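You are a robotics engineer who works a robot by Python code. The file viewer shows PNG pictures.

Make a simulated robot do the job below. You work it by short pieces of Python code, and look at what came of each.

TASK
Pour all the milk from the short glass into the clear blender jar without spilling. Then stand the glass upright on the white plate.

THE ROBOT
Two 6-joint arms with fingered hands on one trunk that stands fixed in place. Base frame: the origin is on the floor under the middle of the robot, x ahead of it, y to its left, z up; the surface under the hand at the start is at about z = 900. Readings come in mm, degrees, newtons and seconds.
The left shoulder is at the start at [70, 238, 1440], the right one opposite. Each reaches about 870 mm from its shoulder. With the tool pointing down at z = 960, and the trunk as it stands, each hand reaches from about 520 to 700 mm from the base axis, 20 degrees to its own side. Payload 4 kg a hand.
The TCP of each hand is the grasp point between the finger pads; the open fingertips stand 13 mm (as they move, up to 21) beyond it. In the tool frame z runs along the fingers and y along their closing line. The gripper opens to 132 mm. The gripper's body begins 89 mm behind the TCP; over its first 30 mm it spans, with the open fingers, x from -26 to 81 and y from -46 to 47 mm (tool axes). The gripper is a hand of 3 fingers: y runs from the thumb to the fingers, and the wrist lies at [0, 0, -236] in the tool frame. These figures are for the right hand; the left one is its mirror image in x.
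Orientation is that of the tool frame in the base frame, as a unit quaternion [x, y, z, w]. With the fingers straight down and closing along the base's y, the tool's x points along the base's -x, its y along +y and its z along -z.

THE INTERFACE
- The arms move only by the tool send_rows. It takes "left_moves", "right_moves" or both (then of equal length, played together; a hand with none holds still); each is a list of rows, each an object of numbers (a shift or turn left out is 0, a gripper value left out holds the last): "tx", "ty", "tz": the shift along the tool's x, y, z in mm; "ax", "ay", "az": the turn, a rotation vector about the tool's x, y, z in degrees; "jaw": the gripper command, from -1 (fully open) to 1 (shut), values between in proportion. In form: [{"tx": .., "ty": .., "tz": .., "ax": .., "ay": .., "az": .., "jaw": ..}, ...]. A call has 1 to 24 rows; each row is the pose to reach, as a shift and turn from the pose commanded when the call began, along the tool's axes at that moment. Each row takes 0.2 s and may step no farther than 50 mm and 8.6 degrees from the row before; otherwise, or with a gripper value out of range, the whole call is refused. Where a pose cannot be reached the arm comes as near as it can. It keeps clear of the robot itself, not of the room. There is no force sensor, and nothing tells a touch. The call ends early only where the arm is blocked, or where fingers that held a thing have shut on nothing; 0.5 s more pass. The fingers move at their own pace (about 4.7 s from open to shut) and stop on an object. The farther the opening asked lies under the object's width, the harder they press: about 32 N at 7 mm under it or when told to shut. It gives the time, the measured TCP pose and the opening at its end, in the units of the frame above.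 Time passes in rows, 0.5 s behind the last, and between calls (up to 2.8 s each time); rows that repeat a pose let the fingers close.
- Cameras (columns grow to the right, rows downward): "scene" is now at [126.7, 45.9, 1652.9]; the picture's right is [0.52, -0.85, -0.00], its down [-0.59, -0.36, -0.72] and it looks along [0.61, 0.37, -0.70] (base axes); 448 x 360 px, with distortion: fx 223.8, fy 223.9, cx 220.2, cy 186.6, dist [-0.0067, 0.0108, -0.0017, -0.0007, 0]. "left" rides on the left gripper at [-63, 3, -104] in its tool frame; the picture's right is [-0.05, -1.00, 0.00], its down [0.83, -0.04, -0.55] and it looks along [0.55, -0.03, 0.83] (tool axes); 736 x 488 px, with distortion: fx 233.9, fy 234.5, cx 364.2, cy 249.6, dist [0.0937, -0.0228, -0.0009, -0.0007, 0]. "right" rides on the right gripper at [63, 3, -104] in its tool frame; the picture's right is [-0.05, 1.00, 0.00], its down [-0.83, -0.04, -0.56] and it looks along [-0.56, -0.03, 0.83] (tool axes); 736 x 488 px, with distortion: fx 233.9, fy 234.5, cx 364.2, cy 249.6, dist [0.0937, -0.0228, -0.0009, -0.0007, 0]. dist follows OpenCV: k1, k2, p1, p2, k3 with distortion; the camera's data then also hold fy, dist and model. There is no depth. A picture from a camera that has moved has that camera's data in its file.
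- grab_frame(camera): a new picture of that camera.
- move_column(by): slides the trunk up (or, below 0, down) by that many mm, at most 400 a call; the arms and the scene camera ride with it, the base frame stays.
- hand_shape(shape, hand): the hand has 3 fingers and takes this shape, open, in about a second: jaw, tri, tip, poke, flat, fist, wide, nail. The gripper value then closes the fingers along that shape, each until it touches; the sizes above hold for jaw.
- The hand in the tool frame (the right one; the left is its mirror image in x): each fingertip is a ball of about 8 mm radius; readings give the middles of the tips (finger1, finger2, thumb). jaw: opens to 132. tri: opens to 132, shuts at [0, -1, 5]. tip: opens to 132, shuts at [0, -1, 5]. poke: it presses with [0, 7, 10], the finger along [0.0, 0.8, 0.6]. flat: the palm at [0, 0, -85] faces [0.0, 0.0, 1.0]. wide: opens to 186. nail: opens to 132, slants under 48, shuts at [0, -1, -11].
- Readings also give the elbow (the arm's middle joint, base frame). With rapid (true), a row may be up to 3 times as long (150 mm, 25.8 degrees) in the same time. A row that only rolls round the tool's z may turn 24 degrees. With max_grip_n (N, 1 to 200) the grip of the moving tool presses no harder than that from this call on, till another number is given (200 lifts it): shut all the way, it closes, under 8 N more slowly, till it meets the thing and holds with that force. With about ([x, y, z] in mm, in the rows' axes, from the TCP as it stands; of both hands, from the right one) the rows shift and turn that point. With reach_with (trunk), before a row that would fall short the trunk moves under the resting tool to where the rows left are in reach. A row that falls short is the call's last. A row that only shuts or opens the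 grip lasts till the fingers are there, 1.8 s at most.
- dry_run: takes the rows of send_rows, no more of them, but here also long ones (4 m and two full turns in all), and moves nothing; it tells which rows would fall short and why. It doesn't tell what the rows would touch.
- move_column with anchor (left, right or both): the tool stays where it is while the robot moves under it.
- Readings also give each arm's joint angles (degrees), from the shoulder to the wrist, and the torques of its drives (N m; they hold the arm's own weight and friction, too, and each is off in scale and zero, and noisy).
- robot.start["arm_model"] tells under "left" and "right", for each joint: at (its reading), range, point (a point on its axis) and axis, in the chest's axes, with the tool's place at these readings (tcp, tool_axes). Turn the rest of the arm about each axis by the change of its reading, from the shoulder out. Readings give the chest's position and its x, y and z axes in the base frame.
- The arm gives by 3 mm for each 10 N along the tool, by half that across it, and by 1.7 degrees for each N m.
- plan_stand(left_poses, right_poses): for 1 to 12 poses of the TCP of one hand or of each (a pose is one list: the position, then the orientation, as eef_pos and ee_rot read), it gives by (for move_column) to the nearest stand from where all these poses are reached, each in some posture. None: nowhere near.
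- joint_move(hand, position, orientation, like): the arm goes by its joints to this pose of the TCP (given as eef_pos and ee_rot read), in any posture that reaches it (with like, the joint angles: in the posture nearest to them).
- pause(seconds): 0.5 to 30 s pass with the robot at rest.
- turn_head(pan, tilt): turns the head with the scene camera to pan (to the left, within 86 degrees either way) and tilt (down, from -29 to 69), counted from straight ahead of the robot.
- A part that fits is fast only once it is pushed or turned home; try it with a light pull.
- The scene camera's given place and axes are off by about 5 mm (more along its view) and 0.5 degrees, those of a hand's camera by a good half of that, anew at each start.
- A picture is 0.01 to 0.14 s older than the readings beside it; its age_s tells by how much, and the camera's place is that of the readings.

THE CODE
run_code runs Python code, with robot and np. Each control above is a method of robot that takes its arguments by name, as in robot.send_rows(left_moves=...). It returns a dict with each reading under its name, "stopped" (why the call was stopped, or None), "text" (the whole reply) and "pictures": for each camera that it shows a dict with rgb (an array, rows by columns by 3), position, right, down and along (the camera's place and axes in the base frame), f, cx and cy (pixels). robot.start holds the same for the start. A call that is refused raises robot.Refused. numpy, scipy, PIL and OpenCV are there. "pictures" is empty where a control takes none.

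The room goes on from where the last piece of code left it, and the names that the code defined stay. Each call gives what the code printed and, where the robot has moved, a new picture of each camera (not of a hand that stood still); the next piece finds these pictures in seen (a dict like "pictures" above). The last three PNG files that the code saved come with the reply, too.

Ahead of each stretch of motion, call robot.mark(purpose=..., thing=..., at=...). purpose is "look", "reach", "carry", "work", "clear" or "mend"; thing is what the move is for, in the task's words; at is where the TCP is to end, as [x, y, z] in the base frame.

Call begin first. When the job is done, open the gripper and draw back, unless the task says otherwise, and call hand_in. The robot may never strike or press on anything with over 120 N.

Request:
begin()

```text
The code runs in /workdir/runs/start0.
clock: 0.0
left_eef_pos: [383.0, 491.5, 1406.0]
left_ee_rot: [0.0, 1.0, 0.0, -0.001]
left_gripper_width: 131.9
left_shape: jaw
left_fingertips: [[-11.7, 74.2, 4.6], [12.5, 74.0, 5.5], [0.6, -74.6, 3.8]]
left_joint angles: [11.9, 118.6, 0.0, 101.7, -59.8, 96.0, -79.7]
left_joint torques: [6.16, 12.91, -0.59, -3.28, -0.17, 0.11, -0.06]
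left_elbow: [68.1, 518.9, 1596.0]
right_eef_pos: [656.3, -237.0, 1159.8]
right_ee_rot: [0.001, 1.0, -0.002, 0.0]
right_gripper_width: 132.0
right_shape: jaw
right_fingertips: [[12.4, 73.8, 4.6], [-11.6, 74.4, 4.8], [-0.3, -74.6, 4.4]]
right_joint angles: [57.1, 0.0, 0.0, 58.3, 0.0, -115.3, -90.0]
right_joint torques: [18.4, -0.38, 0.19, 5.93, 0.09, -0.13, -0.04]
right_elbow: [352.7, -237.2, 1292.0]
trunk travel left (down, up): [-885.0, 55.0]
chest position: [3.6, 0.8, 1438.1]
chest axes: [[1.0, 0.0, -0.0027], [0.0, 1.0, -0.0011], [0.0027, 0.0011, 1.0]]
head pan, tilt: [31.4, 44.0]
at 0 s; pictures: scene, right, left
```

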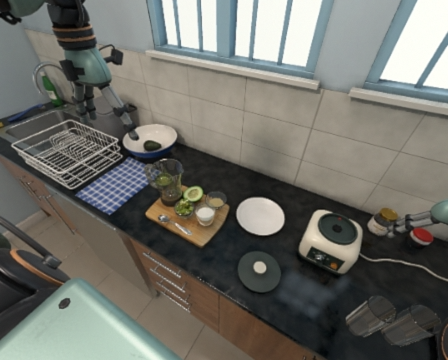

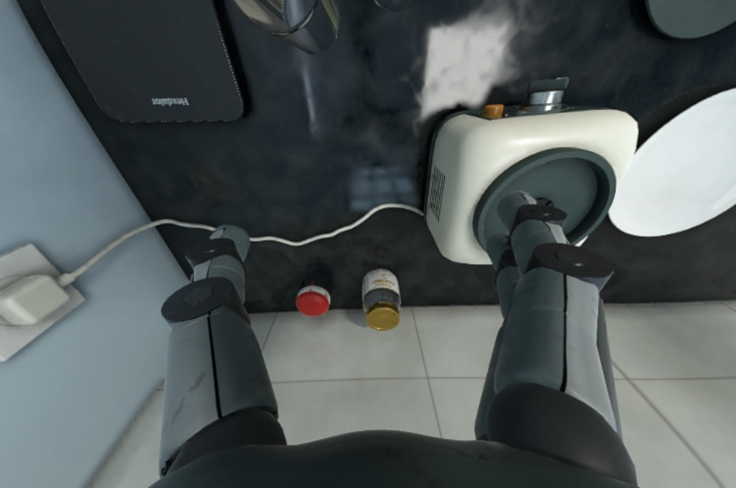

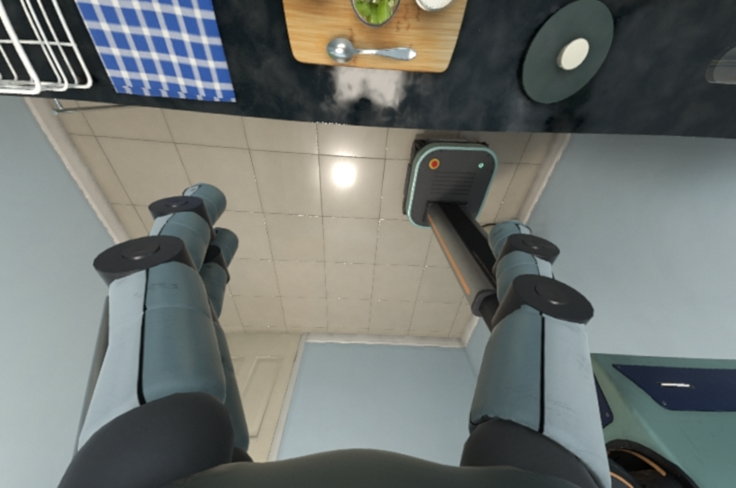

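```python
from PIL import Image
import cv2, json
s=robot.start
print(s.keys())
for k,v in s.items():
    if k not in('pictures','text'): print(k,v)
for c,p in s['pictures'].items():
    print(c,{k:v for k,v in p.items() if k!='rgb'})
im=Image.fromarray(s['pictures']['scene']['rgb'])
im.crop((120,130,310,300)).resize((1330,1190),Image.LANCZOS).save('a.png')
im.resize((1344,1080),Image.LANCZOS).save('b.png')
```

```text
dict_keys(['stopped', 'text', 'clock', 'left_eef_pos', 'left_ee_rot', 'left_gripper_width', 'left_shape', 'left_fingertips', 'left_joint angles', 'left_joint torques', 'left_elbow', 'right_eef_pos', 'right_ee_rot', 'right_gripper_width', 'right_shape', 'right_fingertips', 'right_joint angles', 'right_joint torques', 'right_elbow', 'trunk travel left (down, up)', 'chest position', 'chest axes', 'head pan, tilt', 'pictures', 'arm_model'])
stopped None
clock 0.0
left_eef_pos [383.0, 491.5, 1406.0]
left_ee_rot [0.0, 1.0, 0.0, -0.001]
left_gripper_width 131.9
left_shape jaw
left_fingertips [[-11.7, 74.2, 4.6], [12.5, 74.0, 5.5], [0.6, -74.6, 3.8]]
left_joint angles [11.9, 118.6, 0.0, 101.7, -59.8, 96.0, -79.7]
left_joint torques [6.16, 12.91, -0.59, -3.28, -0.17, 0.11, -0.06]
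left_elbow [68.1, 518.9, 1596.0]
right_eef_pos [656.3, -237.0, 1159.8]
right_ee_rot [0.001, 1.0, -0.002, 0.0]
right_gripper_width 132.0
right_shape jaw
right_fingertips [[12.4, 73.8, 4.6], [-11.6, 74.4, 4.8], [-0.3, -74.6, 4.4]]
right_joint angles [57.1, 0.0, 0.0, 58.3, 0.0, -115.3, -90.0]
right_joint torques [18.4, -0.38, 0.19, 5.93, 0.09, -0.13, -0.04]
right_elbow [352.7, -237.2, 1292.0]
trunk travel left (down, up) [-885.0, 55.0]
chest position [3.6, 0.8, 1438.1]
chest axes [[1.0, 0.0, -0.0027], [0.0, 1.0, -0.0011], [0.0027, 0.0011, 1.0]]
head pan, tilt [31.4, 44.0]
arm_model {'left': {'at': [11.91, 118.59, 0.0, 101.75, -59.81, 96.03, -79.65], 'range': [[-66.0, 170.0], [-23.0, 147.0], [0.0, 0.0], [2.0, 144.0], [-164.0, 164.0], [-115.0, 115.0], [-172.0, 172.0]], 'point': [[66.2, 166.3, 0.8], [66.2, 236.1, 0.9], [56.5, 320.5, 46.0], [63.4, 517.4, 157.4], [165.1, 525.1, 183.5], [374.8, 486.7, 206.9], [375.1, 486.8, 151.9]], 'axis': [[0.0, -1.0, -0.0011], [0.9779, -0.0002, 0.209], [0.0, 0.0, 0.0], [0.1835, 0.4795, -0.8581], [-0.9778, 0.1789, -0.1091], [0.1798, 0.9837, 0.0021], [-0.0044, -0.0014, 1.0]], 'slides': [False, False, False, False, False, False, False], 'tcp': [375.9, 487.0, -29.5], 'tool_axes': [[-1.0, 0.0002, -0.0044], [0.0001, 1.0, 0.0014], [0.0044, 0.0014, -1.0]]}, 'right': {'at': [57.06, 0.0, 0.0, 58.32, -0.03, -115.28, -90.02], 'range': [[-66.0, 170.0], [-23.0, 147.0], [0.0, 0.0], [2.0, 144.0], [-164.0, 164.0], [-115.0, 115.0], [-172.0, 172.0]], 'point': [[66.2, -169.4, 0.4], [66.2, -239.2, 0.4], [147.0, -239.1, -51.7], [351.8, -239.0, -148.1], [455.8, -239.0, -131.6], [649.4, -239.1, -39.1], [649.6, -239.1, -94.1]], 'axis': [[0.0, -1.0, -0.0011], [-0.5416, 0.0009, -0.8406], [0.0, 0.0, 0.0], [0.0001, -1.0, -0.0011], [0.9024, -0.0004, 0.431], [-0.0001, -1.0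, -0.0007], [0.0043, 0.0007, -1.0]], 'slides': [False, False, False, False, False, False, False], 'tcp': [650.4, -238.9, -275.5], 'tool_axes': [[-1.0, -0.0003, -0.0043], [-0.0003, 1.0, 0.0007], [0.0043, 0.0007, -1.0]]}}
scene {'position': array([ 126.7,   45.9, 1652.9]), 'right': array([ 5.208e-01, -8.537e-01, -5.000e-04]), 'down': array([-0.5946, -0.3623, -0.7177]), 'along': array([ 0.6125,  0.3741, -0.6963]), 'f': 223.8, 'cx': 220.2, 'cy': 186.6, 'fy': 223.9, 'dist': array([-0.0067,  0.0108, -0.0017, -0.0007,  0.    ]), 'model': 'radial', 'age_s': 0.044}
right {'position': array([ 594.2, -232.5, 1263.3]), 'right': array([ 0.0511,  0.9987, -0.0012]), 'down': array([ 0.8317, -0.0419,  0.5537]), 'along': array([ 0.5529, -0.0293, -0.8328]), 'f': 233.9, 'cx': 364.2, 'cy': 249.6, 'fy': 234.5, 'dist': array([ 0.0937, -0.0228, -0.0009, -0.0007,  0.    ]), 'model': 'radial', 'age_s': 0.017}
left {'position': array([ 446.8,  492.5, 1510.2]), 'right': array([ 5.100e-02, -9.987e-01,  1.000e-04]), 'down': array([-0.83  , -0.0423,  0.5562]), 'along': array([-0.5554, -0.0284, -0.8311]), 'f': 233.9, 'cx': 364.2, 'cy': 249.6, 'fy': 234.5, 'dist': array([ 0.0937, -0.0228, -0.0009, -0.0007,  0.    ]), 'model': 'radial', 'age_s': 0.037}
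at 0 s; pictures: a.png, b.png
```

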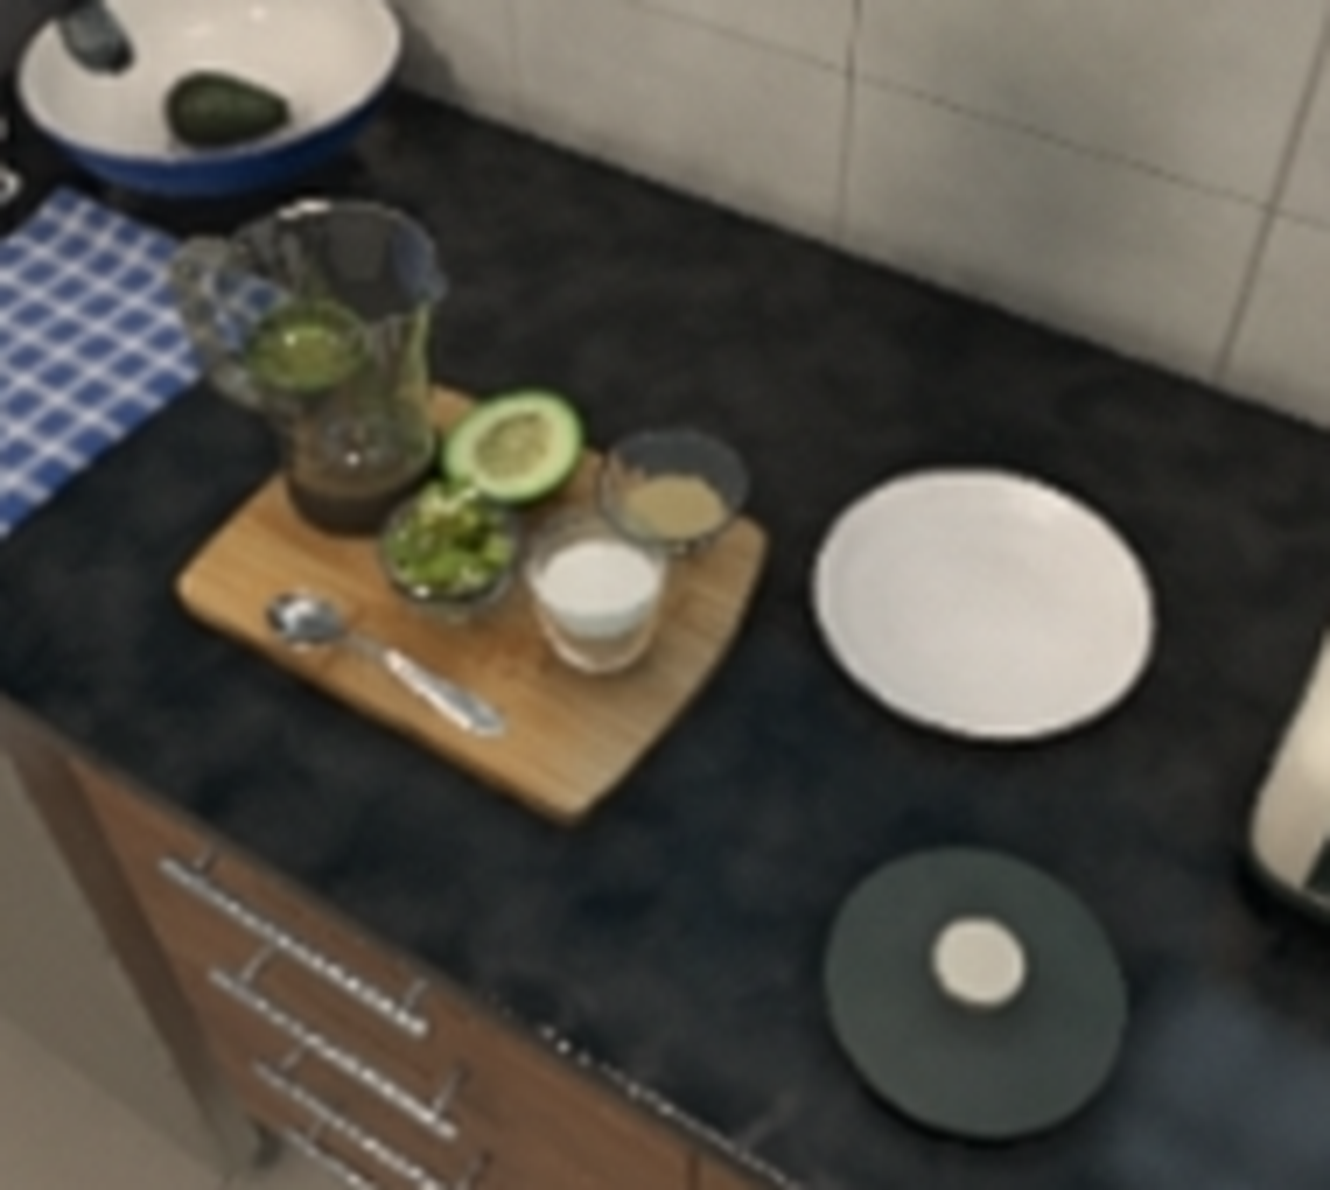

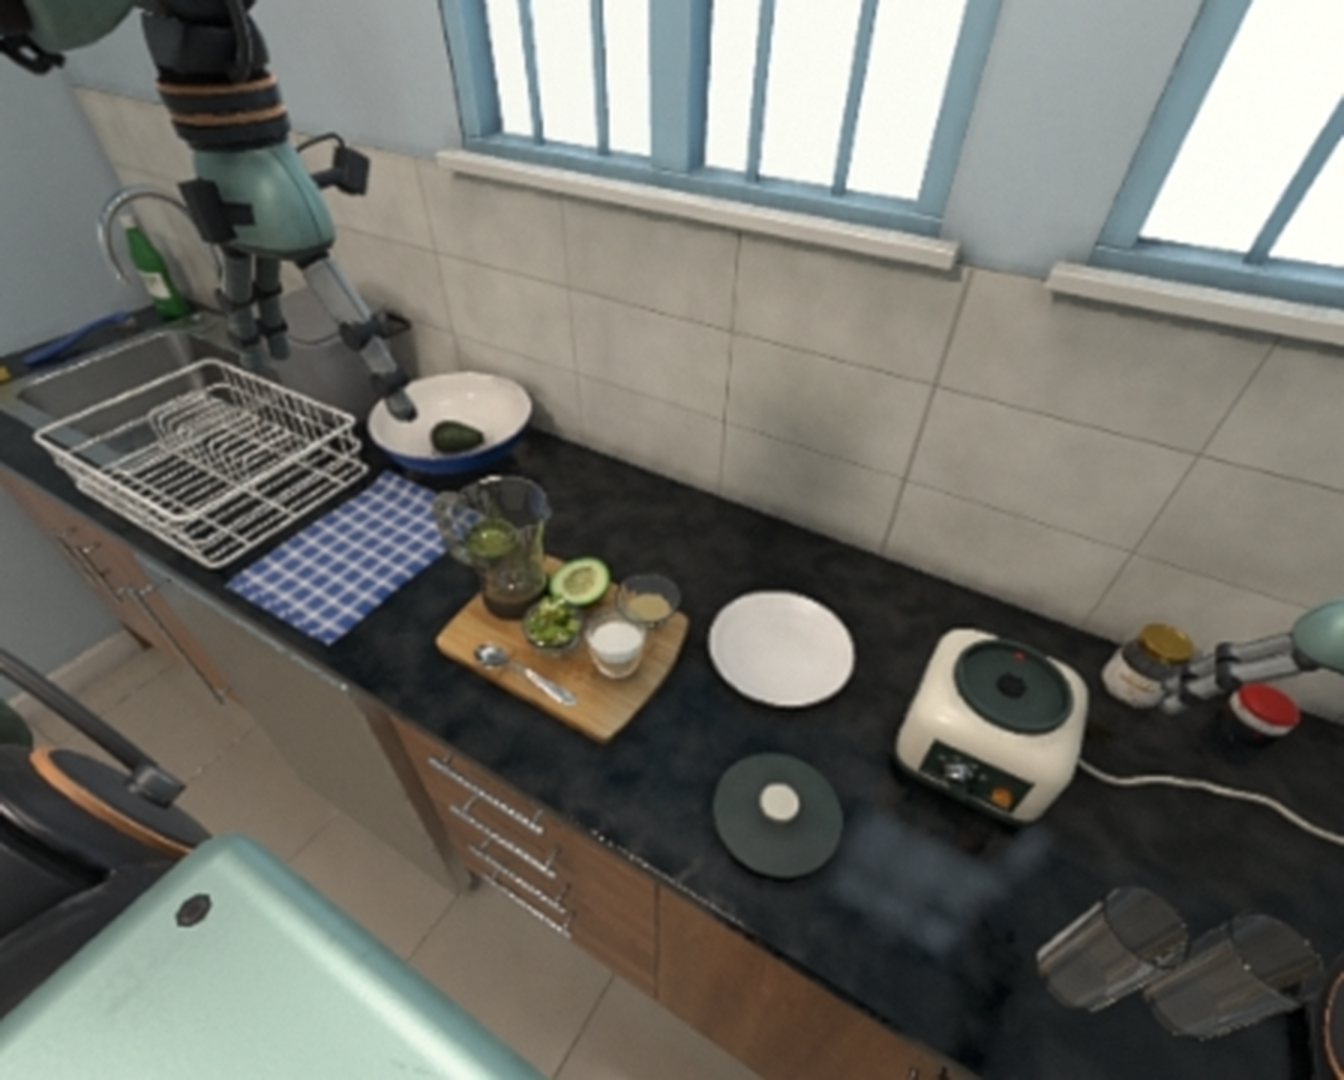

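```python
from scipy.spatial.transform import Rotation as R
from scipy.optimize import least_squares
def K(p): return np.array([[p['f'],0,p['cx']],[0,p.get('fy',p['f']),p['cy']],[0,0,1.]])
def Rc(p): return np.array([p['right'],p['down'],p['along']])
def ray(p,u,v):
    n=cv2.undistortPointsIter(np.array([[[u,v]]],float),K(p),np.array(p['dist'],float),None,None,(3,100,1e-9))[0,0]
    d=Rc(p).T@np.array([n[0],n[1],1.]); return d/np.linalg.norm(d)
def onz(p,u,v,z):
    d=ray(p,u,v); return p['position']+d*(z-p['position'][2])/d[2]
def proj(p,X):
    X=np.atleast_2d(np.array(X,float)); c=(X-p['position'])@Rc(p).T
    return cv2.projectPoints(c,np.zeros(3),np.zeros(3),K(p),np.array(p['dist'],float))[0][:,0]
def tri(obs):
    A=np.zeros((3,3));b=np.zeros(3)
    for p,u,v in obs:
        d=ray(p,u,v);M=np.eye(3)-np.outer(d,d);A+=M;b+=M@p['position']
    X=np.linalg.solve(A,b)
    return X,[np.round(proj(p,X)[0]-[u,v],1) for p,u,v in obs]
def crop(p,box,sc,name,pts=None):
    rgb=p['rgb'] if isinstance(p,dict) else p
    im=Image.fromarray(rgb).crop(box).resize(((box[2]-box[0])*sc,(box[3]-box[1])*sc),Image.BICUBIC)
    a=np.array(im)
    if pts is not None:
        for q in pts:
            cv2.circle(a,(int((q[0]+.5-box[0])*sc),int((q[1]+.5-box[1])*sc)),1,(255,0,0),-1)
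    Image.fromarray(a).save(name)
np.set_printoptions(precision=1,suppress=True)
S0=s['pictures']['scene'];L0=s['pictures']['left'];R0=s['pictures']['right']
def c2p(x,y,box=(120,130),sc=7): return (box[0]+x/sc-.5, box[1]+y/sc-.5)
for n,(x,y,z) in dict(glassbase=(598,640,915),milk=(598,578,965),jarbase=(355,490,915),plate=(983,603,915),lid=(977,992,910),b1=(178,590,915),b2=(572,820,915),b3=(768,535,915),bowl1=(450,545,950),bowl2=(674,485,950),spoon=(305,615,920),spoonend=(495,725,920)).items():
    print(n,onz(S0,*c2p(x,y),z))
print(tri([(S0,*c2p(178,590)),(L0,295,60)]))
print(tri([(S0,*c2p(572,820)),(L0,445,71)]))
print(tri([(S0,*c2p(979,961)),(L0,574,53)]))
print(tri([(S0,*c2p(305,615)),(L0,341,48)]))
fr=[robot.grab_frame(camera='scene') for i in range(8)]
print(fr[0].keys(), fr[-1].get('clock'))
av=np.mean([f['pictures']['scene']['rgb'].astype(float) for f in fr],0).astype(np.uint8)
crop(av,(135,150,245,255),12,'a.png')
crop(L0,(260,0,500,100),5,'b.png')
```

```text
glassbase [571.1 390.7 915. ]
milk [577.  391.7 965. ]
jarbase [588.7 590.  915. ]
plate [713.4 209.7 915. ]
lid [493.2 113.4 910. ]
b1 [470.4 627.2 915. ]
b2 [465.8 335.8 915. ]
b3 [693.2 346.  915. ]
bowl1 [562.2 487.7 950. ]
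bowl2 [671.4 400.7 950. ]
spoon [493.4 545.8 920. ]
spoonend [490.  404.2 920. ]
(array([476. , 630.4, 908.2]), [array([ 0.8, -0.2]), array([-0.9,  1.7])])
(array([473.1, 336.1, 908.7]), [array([ 1.1, -0.6]), array([-1.9,  2.6])])
(array([502.6, 115.7, 929.1]), [array([ 0.9, -0.7]), array([-2.6,  2.4])])
(array([495.7, 540.7, 923.6]), [array([ 1.2, -0.4]), array([-1.5,  2.9])])
dict_keys(['stopped', 'text', 'taken', 'pictures']) None
at 0 s; pictures: a.png, b.png
```

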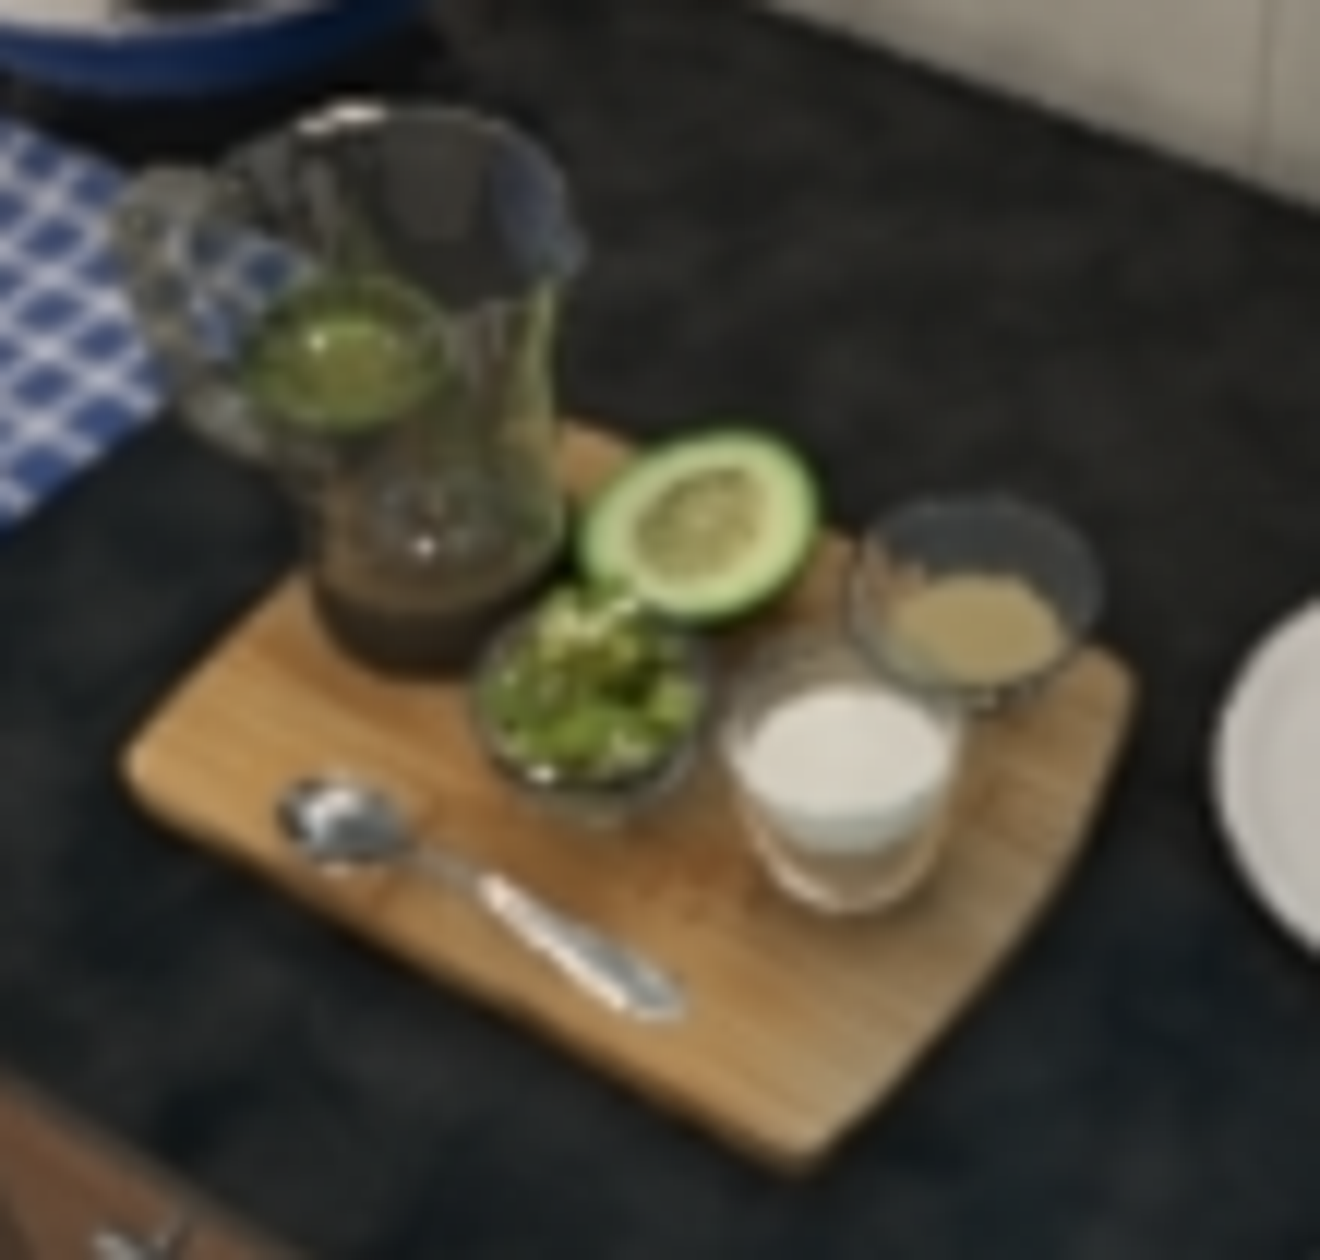

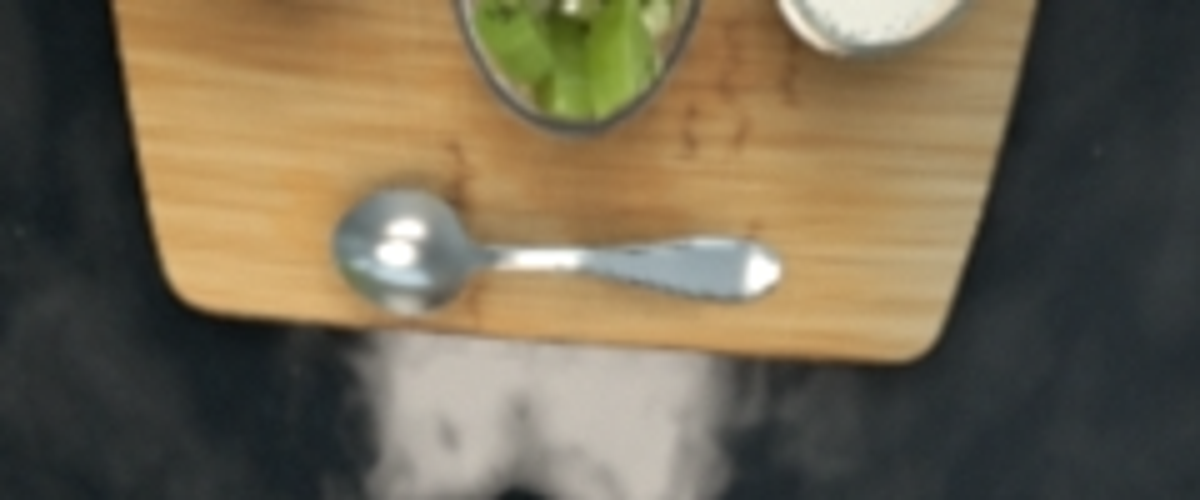

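```python
AM=s['arm_model']['left']
CH=np.array(s['chest position']);CA=np.array(s['chest axes']).T
def fk(q,ch=None,full=False):
    ch=CH if ch is None else ch
    Rm=np.eye(3);t=np.zeros(3);pts=[]
    for i in range(7):
        p=np.array(AM['point'][i]);a=np.array(AM['axis'][i])
        pts.append(Rm@p+t)
        if np.linalg.norm(a)<.5: continue
        Ri=R.from_rotvec(a/np.linalg.norm(a)*np.radians(q[i]-AM['at'][i])).as_matrix()
        t=t+Rm@(p-Ri@p);Rm=Rm@Ri
    P=CA@(Rm@np.array(AM['tcp'])+t)+ch;O=CA@Rm@np.array(AM['tool_axes']).T
    if full: return P,O,[CA@x+ch for x in pts]
    return P,O
print(fk(s['left_joint angles']))
RG=np.array(AM['range']);IDX=[0,1,3,4,5,6]
def ik(P,O,q0,ch=None):
    def f(x):
        q=np.zeros(7);q[IDX]=x;p,o=fk(q,ch)
        return np.r_[p-P,np.degrees(R.from_matrix(o@O.T).as_rotvec())*4]
    x0=np.clip(np.array(q0)[IDX],RG[IDX,0]+.01,RG[IDX,1]-.01)
    r=least_squares(f,x0,bounds=(RG[IDX,0],RG[IDX,1]),max_nfev=60)
    q=np.zeros(7);q[IDX]=r.x;return q,np.linalg.norm(r.fun)
def ori(yaw,pitch):
    y,p=np.radians([yaw,pitch])
    z=np.array([np.cos(y)*np.cos(p),np.sin(y)*np.cos(p),-np.sin(p)]);yy=np.array([-np.sin(y),np.cos(y),0])
    return np.c_[np.cross(yy,z),yy,z]
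rng=np.random.default_rng(0)
def allik(P,O,ch=None,n=14):
    out=[]
    for i in range(n):
        q,e=ik(P,O,RG[:,0]+rng.random(7)*(RG[:,1]-RG[:,0]),ch)
        if e<.5 and not any(np.abs(q-o).max()<2 for o in out): out.append(q)
    return out
for dz in (0,-150):
  for yaw in (30,50):
    for pit in (15,30):
        print(dz,yaw,pit,allik(np.array([575,391,965.]),ori(yaw,pit),CH+[0,0,dz]))
def c3(x,y): return c2p(x,y,(135,150),12)
for z in (1060,1080,1100):
    print(z,[onz(S0,*c3(*xy),z)[:2] for xy in [(400,105),(585,250),(215,200),(400,320),(110,220)]])
print([onz(S0,x/3,y/3,900) for x,y in [(345,687),(740,922),(720,495),(880,555)]])
```

```text
(array([ 379.6,  487.9, 1407.2]), array([[-1.,  0.,  0.],
       [ 0.,  1.,  0.],
       [-0.,  0., -1.]]))
0 30 15 [array([ -4.6,   5.9,   0. ,  83. , 106.3,  28.7,  -3.4])]
0 30 30 [array([ -3. ,   8.7,   0. ,  91.6, -33.5, -40.5, 140.8]), array([ -3. ,   8.7,   0. ,  91.6, 146.5,  40.5, -39.2])]
0 50 15 [array([ 4.8, -2.7,  0. , 73. , 96.7, 49.4,  3.3])]
0 50 30 [array([  5.2,  -0.4,   0. ,  83.1, 125.7,  55.2, -21.1]), array([  5.3,  -0.4,   0. ,  83.1, -54.3, -55.2, 158.9])]
-150 30 15 [array([ -6.2,  10. ,   0. , 111.8, -39.1, -45.1, 139.3]), array([ -6.2,  10. ,   0. , 111.8, 140.9,  45.1, -40.7])]
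-150 30 30 [array([  0.1,  14.1,   0. , 115.4, -19.2, -65. , 126.7]), array([  0.1,  14.1,   0. , 115.4, 160.8,  65. , -53.3])]
-150 50 15 [array([  3. ,  -4.2,   0. , 102.5, 115.4,  57.2, -30. ]), array([  3. ,  -4.2,   0. , 102.5, -64.6, -57.2, 149.9])]
-150 50 30 [array([  8.3,  -0.6,   0. , 107. , -44.4, -73. , 136.2]), array([  8.2,  -0.6,   0. , 107. , 135.6,  73. , -43.8])]
1060 [array([680.9, 652.6]), array([651.1, 544.1]), array([605.1, 671.5]), array([590.3, 574.2]), array([578. , 694.8])]
1080 [array([662.2, 632.2]), array([633.4, 527.3]), array([589. , 650.4]), array([574.7, 556.4]), array([562.7, 672.9])]
1100 [array([643.5, 611.7]), array([615.7, 510.5]), array([572.8, 629.3]), array([559.1, 538.6]), array([547.5, 651. ])]
[array([356.9, 685.2, 900. ]), array([371.3,  99. , 900. ]), array([986.2, 446.3, 900. ]), array([983.7, 151.8, 900. ])]
at 0 s; pictures: none, as the robot has not moved
```

```python
G=np.array([575,391,965.]);Og=ori(50,15)
P0=np.array(s['left_eef_pos']);O0=R.from_quat(s['left_ee_rot']).as_matrix()
pre=G-115*Og[:,2]+[0,0,10]
def way(t):
    return P0+(pre-P0)*t, ori(50*t,90-75*t)
q=np.array(s['left_joint angles'])
for t in np.linspace(0,1,21):
    P,O=way(t);q,e=ik(P,O,q);print(round(t,2),P,q,round(e,1),fk(q,full=True)[2][3])
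qg=ik(G,Og,q)[0];print(qg)
def pour(lip,yaw,tilt,pit=15,r=40,h=32):
    y=np.radians(yaw);hd=np.array([np.cos(y),np.sin(y),0]);lf=np.array([-np.sin(y),np.cos(y),0])
    Rt=R.from_rotvec(-hd*np.radians(tilt)).as_matrix()
    return lip-Rt@(lf*r+np.array([0,0,h])),Rt@ori(yaw,pit)
for yaw in (20,35,50,65):
    q=qg
    for tl in (0,30,60,90,120):
        P,O=pour(np.array([605,570,1120.+max(0,60-tl)]),yaw,tl);q,e=ik(P,O,q);print(yaw,tl,P,q,round(e,1))
for yaw in (0,10,20,30):
    print(yaw,ik(np.array([713,210,955.]),ori(yaw,15),qg),ik(np.array([713,210,1020.]),ori(yaw,15),qg))
```

```text
0.0 [ 383.   491.5 1406. ] [ 10.6 119.2   0.  100.6 -59.5  95.3 -80.7] 0.0 [  70.3  516.6 1597.9]
0.05 [ 389.   482.2 1385.9] [ 15.4 111.5   0.  105.9 -66.5  95.5 -72.7] 0.0 [  67.6  535.2 1559.6]
0.1 [ 395.1  472.9 1365.9] [ 24.3  96.4   0.  111.1 -78.5 103.6 -63.6] 0.0 [  82.4  555.4 1483.4]
0.15 [ 401.1  463.7 1345.8] [ 25.7  90.    0.  114.6 -85.  105.3 -57.6] 8.7 [  96.8  557.4 1451.5]
0.2 [ 407.1  454.4 1325.8] [ 22.3  90.    0.  118.2 -88.4 100.7 -52.1] 16.6 [  97.5  557.4 1449.9]
0.25 [ 413.1  445.1 1305.7] [ 18.5  90.    0.  122.3 -92.9  96.2 -45.9] 22.2 [  98.2  557.4 1448. ]
0.3 [ 419.2  435.8 1285.6] [ 14.1  90.    0.  126.6 -98.7  91.8 -38.9] 25.3 [  98.8  557.4 1445.8]
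0.35 [ 425.2  426.5 1265.6] [   9.1   90.     0.   130.9 -106.    87.6  -31.3] 25.4 [  99.3  557.4 1443.3]
0.4 [ 431.2  417.3 1245.5] [   3.3   90.     0.   135.  -114.7   83.8  -23.1] 22.3 [  99.7  557.4 1440.3]
0.45 [ 437.3  408.  1225.4] [  -3.3   90.     0.   138.4 -124.7   80.4  -14.9] 15.7 [  99.7  557.4 1436.9]
0.5 [ 443.3  398.7 1205.4] [ -10.4   90.     0.   140.9 -135.5   77.5   -6.9] 5.7 [  99.2  557.4 1433.2]
0.55 [ 449.3  389.4 1185.3] [  -7.5   61.6    0.   141.7 -153.6   92.3  -23.2] 0.0 [  79.7  518.9 1283.6]
0.6 [ 455.4  380.1 1165.3] [  -9.5   51.     0.   141.  -164.    92.1  -28.8] 10.7 [  66.1  486.1 1234.8]
0.65 [ 461.4  370.9 1145.2] [ -12.7   53.4    0.   139.8 -164.    86.5  -24.8] 34.0 [  56.9  494.1 1245.5]
0.7 [ 467.4  361.6 1125.1] [ -14.1   53.2    0.   138.  -164.    82.8  -23.7] 58.3 [  52.   493.4 1244.9]
0.75 [ 473.4  352.3 1105.1] [ -14.5   51.4    0.   135.8 -164.    80.   -24.3] 82.9 [  48.6  487.3 1237.3]
0.8 [ 479.5  343.  1085. ] [ -14.5   48.8    0.   133.2 -164.    77.3  -25.9] 107.5 [  46.1  478.  1226.6]
0.85 [ 485.5  333.7 1064.9] [ -14.2   45.8    0.   130.3 -164.    74.3  -28.3] 131.9 [  44.   466.6 1214.5]
0.9 [ 491.5  324.5 1044.9] [ -13.9   42.5    0.   126.9 -164.    70.7  -31.3] 156.1 [  42.2  453.3 1201.9]
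0.95 [ 497.6  315.2 1024.8] [ -13.5   38.8    0.   122.7 -164.    65.9  -35.2] 179.7 [  40.5  437.7 1188.7]
1.0 [ 503.6  305.9 1004.8] [ -13.3   34.3    0.   117.1 -164.    58.   -41.2] 202.4 [  37.8  417.5 1174. ]
[   5.4   -2.8    0.    70.5  -87.1  -49.5 -172. ]
20 0 [ 618.7  532.4 1148. ] [ -10.9   50.2    0.    95.1  -42.8  -18.6 -172. ] 47.4
20 30 [ 622.3  522.4 1142.3] [  -7.    48.4    0.    95.9  -16.4  -18.3 -172. ] 11.9
20 60 [ 621.3  525.2 1138.6] [  -6.    48.     0.    90.1  -29.7   -7.1 -130.6] 0.0
20 90 [ 615.9  539.9 1160. ] [  -7.2   49.9    0.    86.6 -115.4   -9.6  -14.1] 0.0
20 120 [ 607.6  562.8 1170.6] [  -6.6   48.7    0.    81.6 -128.7  -19.5   27.6] 0.0
35 0 [ 627.9  537.2 1148. ] [   1.1   31.4    0.    86.5  -60.4  -28.6 -172. ] 67.7
35 30 [ 634.   528.5 1142.3] [   1.    35.3    0.    94.5  -28.6  -32.9 -172. ] 16.3
35 60 [ 632.4  530.9 1138.6] [  -0.2   37.6    0.    92.2  -31.   -24.9 -139.3] 0.0
35 90 [ 623.4  543.8 1160. ] [ -3.   40.9   0.   91.  -55.1 -20.8 -83.6] 0.0
35 120 [ 609.4  563.7 1170.6] [ -4.3  41.2   0.   87.7 -82.  -24.4 -27.8] 0.0
50 0 [ 635.6  544.3 1148. ] [  14.8   18.2    0.    73.8  -72.8  -44.3 -172. ] 72.9
50 30 [ 643.8  537.4 1142.3] [  11.2   23.7    0.    88.2  -41.6  -46.2 -172. ] 12.2
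50 60 [ 641.6  539.3 1138.6] [   7.7   26.9    0.    88.8  -42.6  -38.9 -139.5] 0.0
50 90 [ 629.5  549.4 1160. ] [  4.1  30.2   0.   89.8 -54.2 -35.1 -96.8] 0.0
50 120 [ 610.9  565.  1170.6] [  1.8  31.1   0.   87.9 -71.4 -36.5 -50.8] 0.0
65 0 [ 641.3  553.1 1148. ] [  32.7   10.9    0.    53.3  -77.5  -62.  -172. ] 61.9
65 30 [ 650.9  548.6 1142.3] [  22.    16.5    0.    78.4  -51.9  -58.6 -170.5] 0.0
65 60 [ 648.2  549.8 1138.6] [  17.2   18.4    0.    79.7  -56.3  -50.7 -135.1] 0.0
65 90 [ 634.   556.5 1160. ] [ 13.   20.8   0.   82.8 -63.9 -47.8 -98.5] 0.0
65 120 [ 612.   566.7 1170.6] [ 10.2  21.7   0.   82.4 -75.8 -49.1 -58.5] 0.0
0 (array([  17.4,   -2.9,    0. ,   54.5, -153.1,   -3.4, -119.4]), np.float64(5.241094391029733e-13)) (array([  14.4,   -3. ,    0. ,   65.5, -100.7,   -0.9, -172. ]), np.float64(22.62755942614335))
10 (array([  18.9,   -7.1,    0. ,   51.8, -111. ,  -14.6, -161.8]), np.float64(1.1890428589635726e-12)) (array([  15.7,   -8. ,    0. ,   62.8, -102.6,  -13.5, -172. ]), np.float64(23.423736448377287))
20 (array([  22.9,  -10.7,    0. ,   44.7, -109.8,  -27.5, -161.7]), np.float64(3.2485591689838075e-12)) (array([  19.1,  -12.3,    0. ,   57.6, -103.3,  -26.6, -172. ]), np.float64(20.532580941395103))
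30 (array([  31.3,  -13.4,    0. ,   29.9, -111.2,  -41.8, -155.3]), np.float64(3.4457796240209003e-13)) (array([  24.4,  -15.5,    0. ,   50.3, -102. ,  -39.7, -172. ]), np.float64(13.274372615344054))
at 0 s; pictures: none, as the robot has not moved
```

```python
qg=ik(G,Og,[5,-3,0,73,97,49,3])[0]
W1=np.array([490,300,1150.]);O1=ori(50,15)
q1,e=ik(W1,O1,qg);print(q1,e,ik(pre,Og,qg))
q0=np.array(s['left_joint angles'])
for t in np.linspace(0,1,11):
    P,O,pts=fk(q0+(q1-q0)*t,full=True);print(round(t,1),P,np.round(O[:,2],2),pts[3],pts[5])
for yaw in (35,50):
    q=qg
    for tl in (0,30,60,90,120):
        P,O=pour(np.array([605,570,1120.+max(0,60-tl)]),yaw,tl);q,e=ik(P,O,q);print(yaw,tl,P,q,round(e,1))
for yaw in (10,20,30):
    print(yaw,ik(np.array([713,210,955.]),ori(yaw,15),qg),ik(np.array([713,210,1020.]),ori(yaw,15),qg))
def camat(P,O):
    p=dict(L0);p['position']=P+O@(O0.T@(L0['position']-P0))
    for k in('right','down','along'):p[k]=O@O0.T@L0[k]
    return p
for P,O in((W1,O1),(pre,Og)):
    print(proj(camat(P,O),[[575,391,915],[575,391,1000],[600,590,1090],[600,590,915],[713,210,910]]))
    print(fk(ik(P,O,qg)[0],full=True)[2])
print(robot.plan_stand(left_poses=[list(P)+list(R.from_matrix(O).as_quat()) for P,O in [(W1,O1),(pre,Og),(G,Og),(np.array([713,210,955.]),ori(15,15)),(np.array([713,210,1020.]),ori(15,15))]])['text'])
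```

```text
[-12.4 -23.    0.  120.1 106.   45.7 -38.7] 34.943769809439196 (array([ -9.8, -18.4,   0. ,  92.8,  85.4,  48.7,  -3.6]), np.float64(3.133983197164139e-13))
0.0 [ 379.6  487.9 1407.2] [ 0.  0. -1.] [  67.4  518.3 1594.8] [ 379.   487.9 1643.6]
0.1 [ 386.4  383.1 1360.1] [-0.1 -0.5 -0.9] [  86.2  547.3 1522.3] [ 397.4  504.  1562.9]
0.2 [ 382.7  295.6 1371. ] [-0.1 -0.9 -0.5] [  99.3  557.4 1443.7] [ 409.   502.7 1481.8]
0.3 [ 380.3  251.7 1417.8] [-0.1 -1.   0.1] [ 105.8  548.1 1364.3] [ 413.7  485.3 1404.7]
0.4 [ 387.   259.6 1468.1] [-0.1 -0.8  0.6] [ 105.4  519.8 1289.1] [ 411.8  454.  1335.9]
0.5 [ 404.7  308.1 1490.9] [ 0.  -0.4  0.9] [  98.8  474.3 1223.1] [ 404.4  411.9 1278.5]
0.6 [ 429.3  371.5 1468.1] [0.1 0.  1. ] [  87.2  414.4 1170.6] [ 393.1  362.3 1234.7]
0.7 [ 454.6  420.2 1400.4] [0.3 0.5 0.8] [  72.7  343.7 1134.9] [ 379.6  309.2 1205.6]
0.8 [ 475.3  431.7 1305.4] [0.5 0.7 0.5] [  57.6  266.6 1118.2] [ 365.7  256.1 1191.2]
0.9 [ 489.7  398.4 1210.3] [0.6 0.8 0.1] [  44.4  187.6 1121.5] [ 353.1  206.5 1190.3]
1.0 [ 500.3  329.4 1141.1] [ 0.7  0.7 -0.2] [  35.7  111.6 1144. ] [ 343.1  163.2 1200.8]
35 0 [ 627.9  537.2 1148. ] [  5.6  32.6   0.   96.5 156.7  46.3 -32.2] 0.0
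35 30 [ 634.   528.5 1142.3] [  2.9  35.4   0.   95.4 159.3  36.5  -1.2] 0.0
35 60 [ 632.4  530.9 1138.6] [ -0.2  37.6   0.   92.2 149.   24.9  40.7] 0.0
35 90 [ 623.4  543.8 1160. ] [ -3.1  41.    0.   91.  124.9  20.8  96.5] 0.0
35 120 [ 609.4  563.7 1170.6] [ -4.3  41.2   0.   87.7  98.   24.4 152.2] 0.0
50 0 [ 635.6  544.3 1148. ] [ 15.1  21.8   0.   89.  140.5  57.1 -28.4] 0.0
50 30 [ 643.8  537.4 1142.3] [ 11.9  24.4   0.   89.7 143.4  48.5   2.4] 0.0
50 60 [ 641.6  539.3 1138.6] [  7.7  26.9   0.   88.8 137.4  38.9  40.5] 0.0
50 90 [ 629.5  549.4 1160. ] [  4.1  30.2   0.   89.8 125.8  35.1  83.2] 0.0
50 120 [ 610.9  565.  1170.6] [  1.8  31.2   0.   87.9 108.7  36.5 129.2] 0.0
10 (array([18.9, -7.1,  0. , 51.8, 69. , 14.5, 18.2]), np.float64(7.922043080128951e-13)) (array([ 14.3,  -8.4,   0. ,  70.4, 120.9,  16. , -36.8]), np.float64(3.900520711065642e-13))
20 (array([ 22.9, -10.7,   0. ,  44.8,  70.2,  27.5,  18.2]), np.float64(5.88778145948144e-13)) (array([ 17.2, -12.6,   0. ,  65.3,  97.9,  26.1, -15.2]), np.float64(5.391390063650806e-13))
30 (array([ 31.3, -13.4,   0. ,  29.9,  68.8,  41.8,  24.6]), np.float64(5.98759363078413e-13)) (array([ 22.3, -15.8,   0. ,  56.7,  86.8,  38.1,  -2.9]), np.float64(2.6499698858868955e-13))
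[[360.7 284.7]
 [363.1 250.2]
 [294.3 121.2]
 [310.2 213.7]
 [510.  322.2]]
[array([  69.8,  167.1, 1438.5]), array([  69.8,  236.9, 1438.6]), array([  50.7,  199.3, 1352.1]), array([  35.7,  111.6, 1144. ]), array([ 140.5,  121.2, 1144.1]), array([ 343.1,  163.2, 1200.8]), array([ 379.6,  201.9, 1186.9])]
[[359.5 223.5]
 [362.9 147.4]
 [254.1 -45.2]
 [292.  145.7]
 [586.9 271.2]]
[array([  69.8,  167.1, 1438.5]), array([  69.8,  236.9, 1438.6]), array([  54.1,  206.5, 1348.6]), array([  47.3,  135.7, 1133.8]), array([ 144. ,  127.8, 1092.9]), array([ 356.7,  131. , 1065.9]), array([ 390.9,  171.7, 1051.7])]
by: -700.0
at 0 s; pictures: scene
```

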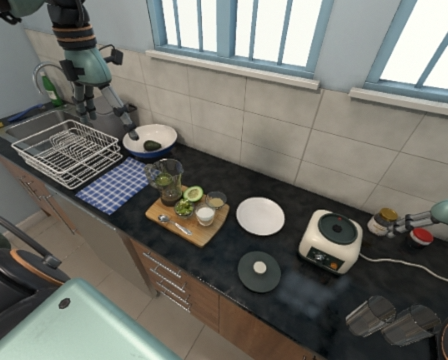

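```python
def pl(P,O): return [float(x) for x in list(P)+list(R.from_matrix(O).as_quat())]
def st(P,O):
    return robot.plan_stand(left_poses=[pl(P,O)])['text'].replace('\n',' ')
for yaw in (20,30,35,40,45,50):
    O=ori(yaw,15)
    for nm,P in (('g',G),('pre',G-70*O[:,2]+[0,0,20]),('up',G+[0,0,130])):
        print(yaw,nm,ik(P,O,qg)[0],st(P,O))
for yaw in (0,5,10,15,20):
    O=ori(yaw,15)
    for z in(955,1020):
        P=np.array([713,210,z]);print(yaw,z,ik(P,O,qg)[0],st(P,O))
```

```text
20 g [ -7.4  11.6   0.   84.7 111.6  18.5  -5.3] by: 0.0
20 pre [-20.5  11.1   0.  103.5 121.7  23.4 -16.8] by: 0.0
20 up [-10.2  18.6   0.  110.4 150.9  35.6 -41. ] by: 0.0
30 g [ -4.6   5.9   0.   83.  106.3  28.7  -3.4] by: -100.0
30 pre [-16.5   1.2   0.  101.3 111.7  31.3 -15. ] by: 0.0
30 up [ -6.7   9.3   0.  108.7 137.9  42.3 -37.5] by: 0.0
35 g [ -2.7   3.3   0.   81.4 103.5  33.7  -2. ] by: -100.0
35 pre [-14.1  -3.    0.   99.3 106.3  35.4 -13. ] by: 0.0
35 up [ -4.7   5.2   0.  107.1 131.3  45.4 -35.1] by: 0.0
40 g [ -0.5   1.    0.   79.1 100.9  38.9  -0.4] by: -100.0
40 pre [-11.4  -6.6   0.   96.6 101.2  39.9 -10.7] by: 0.0
40 up [ -2.5   1.6   0.  105.  125.   48.6 -32.4] by: 0.0
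45 g [ 2.  -1.   0.  76.4 98.6 44.1  1.4] by: -100.0
45 pre [-8.3 -9.5  0.  93.3 96.8 44.8 -8.1] by: 0.0
45 up [ -0.1  -1.5   0.  102.5 119.   52.  -29.3] by: 0.0
50 g [ 4.8 -2.7  0.  73.  96.7 49.4  3.3] by: -100.0
50 pre [ -4.8 -11.8   0.   89.3  93.2  50.1  -5.5] by: -600.0
50 up [  2.5  -4.    0.   99.5 113.5  55.8 -26.1] by: 0.0
0 955 [17.4 -2.9  0.  54.6 27.1  3.4 60.5] by: -200.0
0 1020 [ 13.4  -4.    0.   72.  164.   10.4 -77.8] by: -100.0
5 955 [17.9 -5.   0.  53.7 63.   8.5 24.3] by: -200.0
5 1020 [ 13.6  -6.    0.   71.8 141.8  12.5 -56.5] by: -100.0
10 955 [18.9 -7.1  0.  51.8 69.  14.5 18.2] by: -500.0
10 1020 [ 14.3  -8.4   0.   70.4 120.9  16.  -36.8] by: -400.0
15 955 [20.5 -9.   0.  48.9 70.3 20.9 17.2] by: -600.0
15 1020 [ 15.5 -10.6   0.   68.2 107.2  20.7 -24. ] by: -500.0
20 955 [ 22.9 -10.7   0.   44.8  70.2  27.5  18.2] by: -600.0
20 1020 [ 17.2 -12.6   0.   65.3  97.9  26.1 -15.2] by: -500.0
at 0 s; pictures: scene
```

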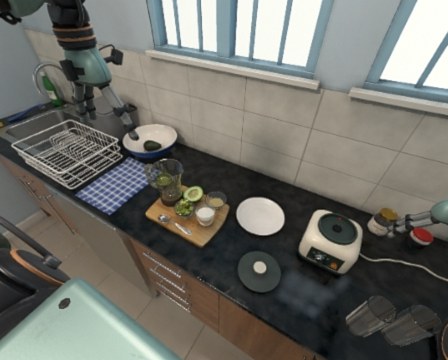

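```python
CMD=[P0.copy(),O0.copy()]
def rows(poses,jaw=None,ref=None):
    Pr,Or=CMD if ref is None else ref
    out=[]
    for i,(P,O) in enumerate(poses):
        t=Or.T@(np.array(P)-Pr);a=np.degrees(R.from_matrix(Or.T@O).as_rotvec())
        r=dict(zip(('tx','ty','tz','ax','ay','az'),map(float,np.r_[t,a])))
        if jaw is not None: r['jaw']=float(jaw[i] if np.ndim(jaw) else jaw)
        out.append(r)
    return out
for P,O in [(G,ori(40,15)),(G,ori(50,15)),(pre,Og),([713,210,955],ori(0,15)),([713,210,955],ori(10,15)),([713,210,955],ori(20,15)),([713,210,955],ori(0,30)),([713,210,955],ori(10,30))]:
    r=robot.dry_run(left_moves=rows([(P,O)]));print(P,r['text'],'\n')
```

```text
[575. 391. 965.] left hand would fall short: row 1 (row 1: the arm can't take that pose from this posture; short by 425.0 mm and 73.0 degrees; another posture of the arm reaches the last pose; with reach_with the robot looks for a place from which the rows are in reach)
left fingertips at the last pose, as now bent (base frame): [[533.0, 450.0, 977.0], [528.0, 446.0, 954.0], [626.0, 333.0, 966.0]] 

[575. 391. 965.] left hand would fall short: row 1 (row 1: the arm can't take that pose from this posture; short by 418.0 mm and 75.0 degrees; another posture of the arm reaches the last pose; with reach_with the robot looks for a place from which the rows are in reach)
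left fingertips at the last pose, as now bent (base frame): [[523.0, 442.0, 977.0], [519.0, 437.0, 954.0], [634.0, 343.0, 966.0]] 

[ 503.6  305.9 1004.8] left hand would fall short: row 1 (row 1: the arm can't take that pose from this posture; short by 395.0 mm and 76.0 degrees; the last pose is in reach with the trunk moved by -700.0 mm; with reach_with the robot looks for a place from which the rows are in reach)
left fingertips at the last pose, as now bent (base frame): [[451.0, 357.0, 1016.0], [447.0, 352.0, 993.0], [563.0, 258.0, 1005.0]] 

[713, 210, 955] left hand would fall short: row 1 (row 1: joint 2, 4 at its end (1 is at the shoulder); short by 297.0 mm and 36.0 degrees; another posture of the arm reaches the last pose; with reach_with the robot looks for a place from which the rows are in reach)
left fingertips at the last pose, as now bent (base frame): [[720.0, 281.0, 967.0], [714.0, 281.0, 944.0], [716.0, 132.0, 956.0]] 

[713, 210, 955] left hand would fall short: row 1 (row 1: joint 2 at its end (1 is at the shoulder); short by 311.0 mm and 38.0 degrees; another posture of the arm reaches the last pose; with reach_with the robot looks for a place from which the rows are in reach)
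left fingertips at the last pose, as now bent (base frame): [[707.0, 282.0, 967.0], [701.0, 280.0, 944.0], [729.0, 134.0, 956.0]] 

[713, 210, 955] left hand would fall short: row 1 (row 1: joint 2 at its end (1 is at the shoulder); short by 335.0 mm and 41.0 degrees; the last pose is in reach with the trunk moved by -600.0 mm; with reach_with the robot looks for a place from which the rows are in reach)
left fingertips at the last pose, as now bent (base frame): [[695.0, 280.0, 967.0], [689.0, 277.0, 944.0], [742.0, 138.0, 956.0]] 

[713, 210, 955] left hand would fall short: row 1 (row 1: joint 2 at its end (1 is at the shoulder); short by 307.0 mm and 30.0 degrees; another posture of the arm reaches the last pose; with reach_with the robot looks for a place from which the rows are in reach)
left fingertips at the last pose, as now bent (base frame): [[723.0, 281.0, 965.0], [711.0, 281.0, 944.0], [716.0, 132.0, 955.0]] 

[713, 210, 955] left hand would fall short: row 1 (row 1: joint 2 at its end (1 is at the shoulder); short by 327.0 mm and 31.0 degrees; another posture of the arm reaches the last pose; with reach_with the robot looks for a place from which the rows are in reach)
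left fingertips at the last pose, as now bent (base frame): [[710.0, 282.0, 965.0], [698.0, 280.0, 944.0], [729.0, 134.0, 955.0]]
at 0 s; pictures: scene
```

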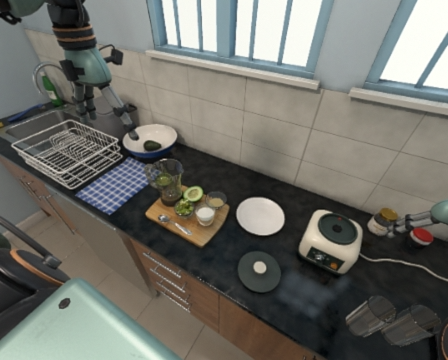

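```python
tp=[[0,0,0],[-63,3,-104],[0,0,-236],[0,0,-89],[26,0,-104],[0,0,-138],[0,0,-181],[60,0,-130]]+s['left_fingertips']
pp=proj(S0,[P0+O0@np.array(t) for t in tp]);print(pp)
a=np.array(Image.fromarray(av).crop((0,0,170,160)).resize((1360,1280),Image.BICUBIC))
a=(255*(a/255.)**.7).astype(np.uint8)
for i,q in enumerate(pp):
    c=(int((q[0]+.5)*8),int((q[1]+.5)*8));cv2.circle(a,c,4,(255,0,0),-1);cv2.putText(a,str(i),c,0,.8,(255,255,0),2)
Image.fromarray(a).save('a.png')
```

```text
[[108.6 124.7]
 [115.3  65.4]
 [ 50.8 -24.1]
 [ 92.6  82.6]
 [ 76.7  78.3]
 [ 81.4  53.7]
 [ 69.7  23.6]
 [ 50.4  67.5]
 [ 92.5 116.3]
 [ 83.6 120.8]
 [132.8 135.8]]
at 0 s; pictures: a.png
```

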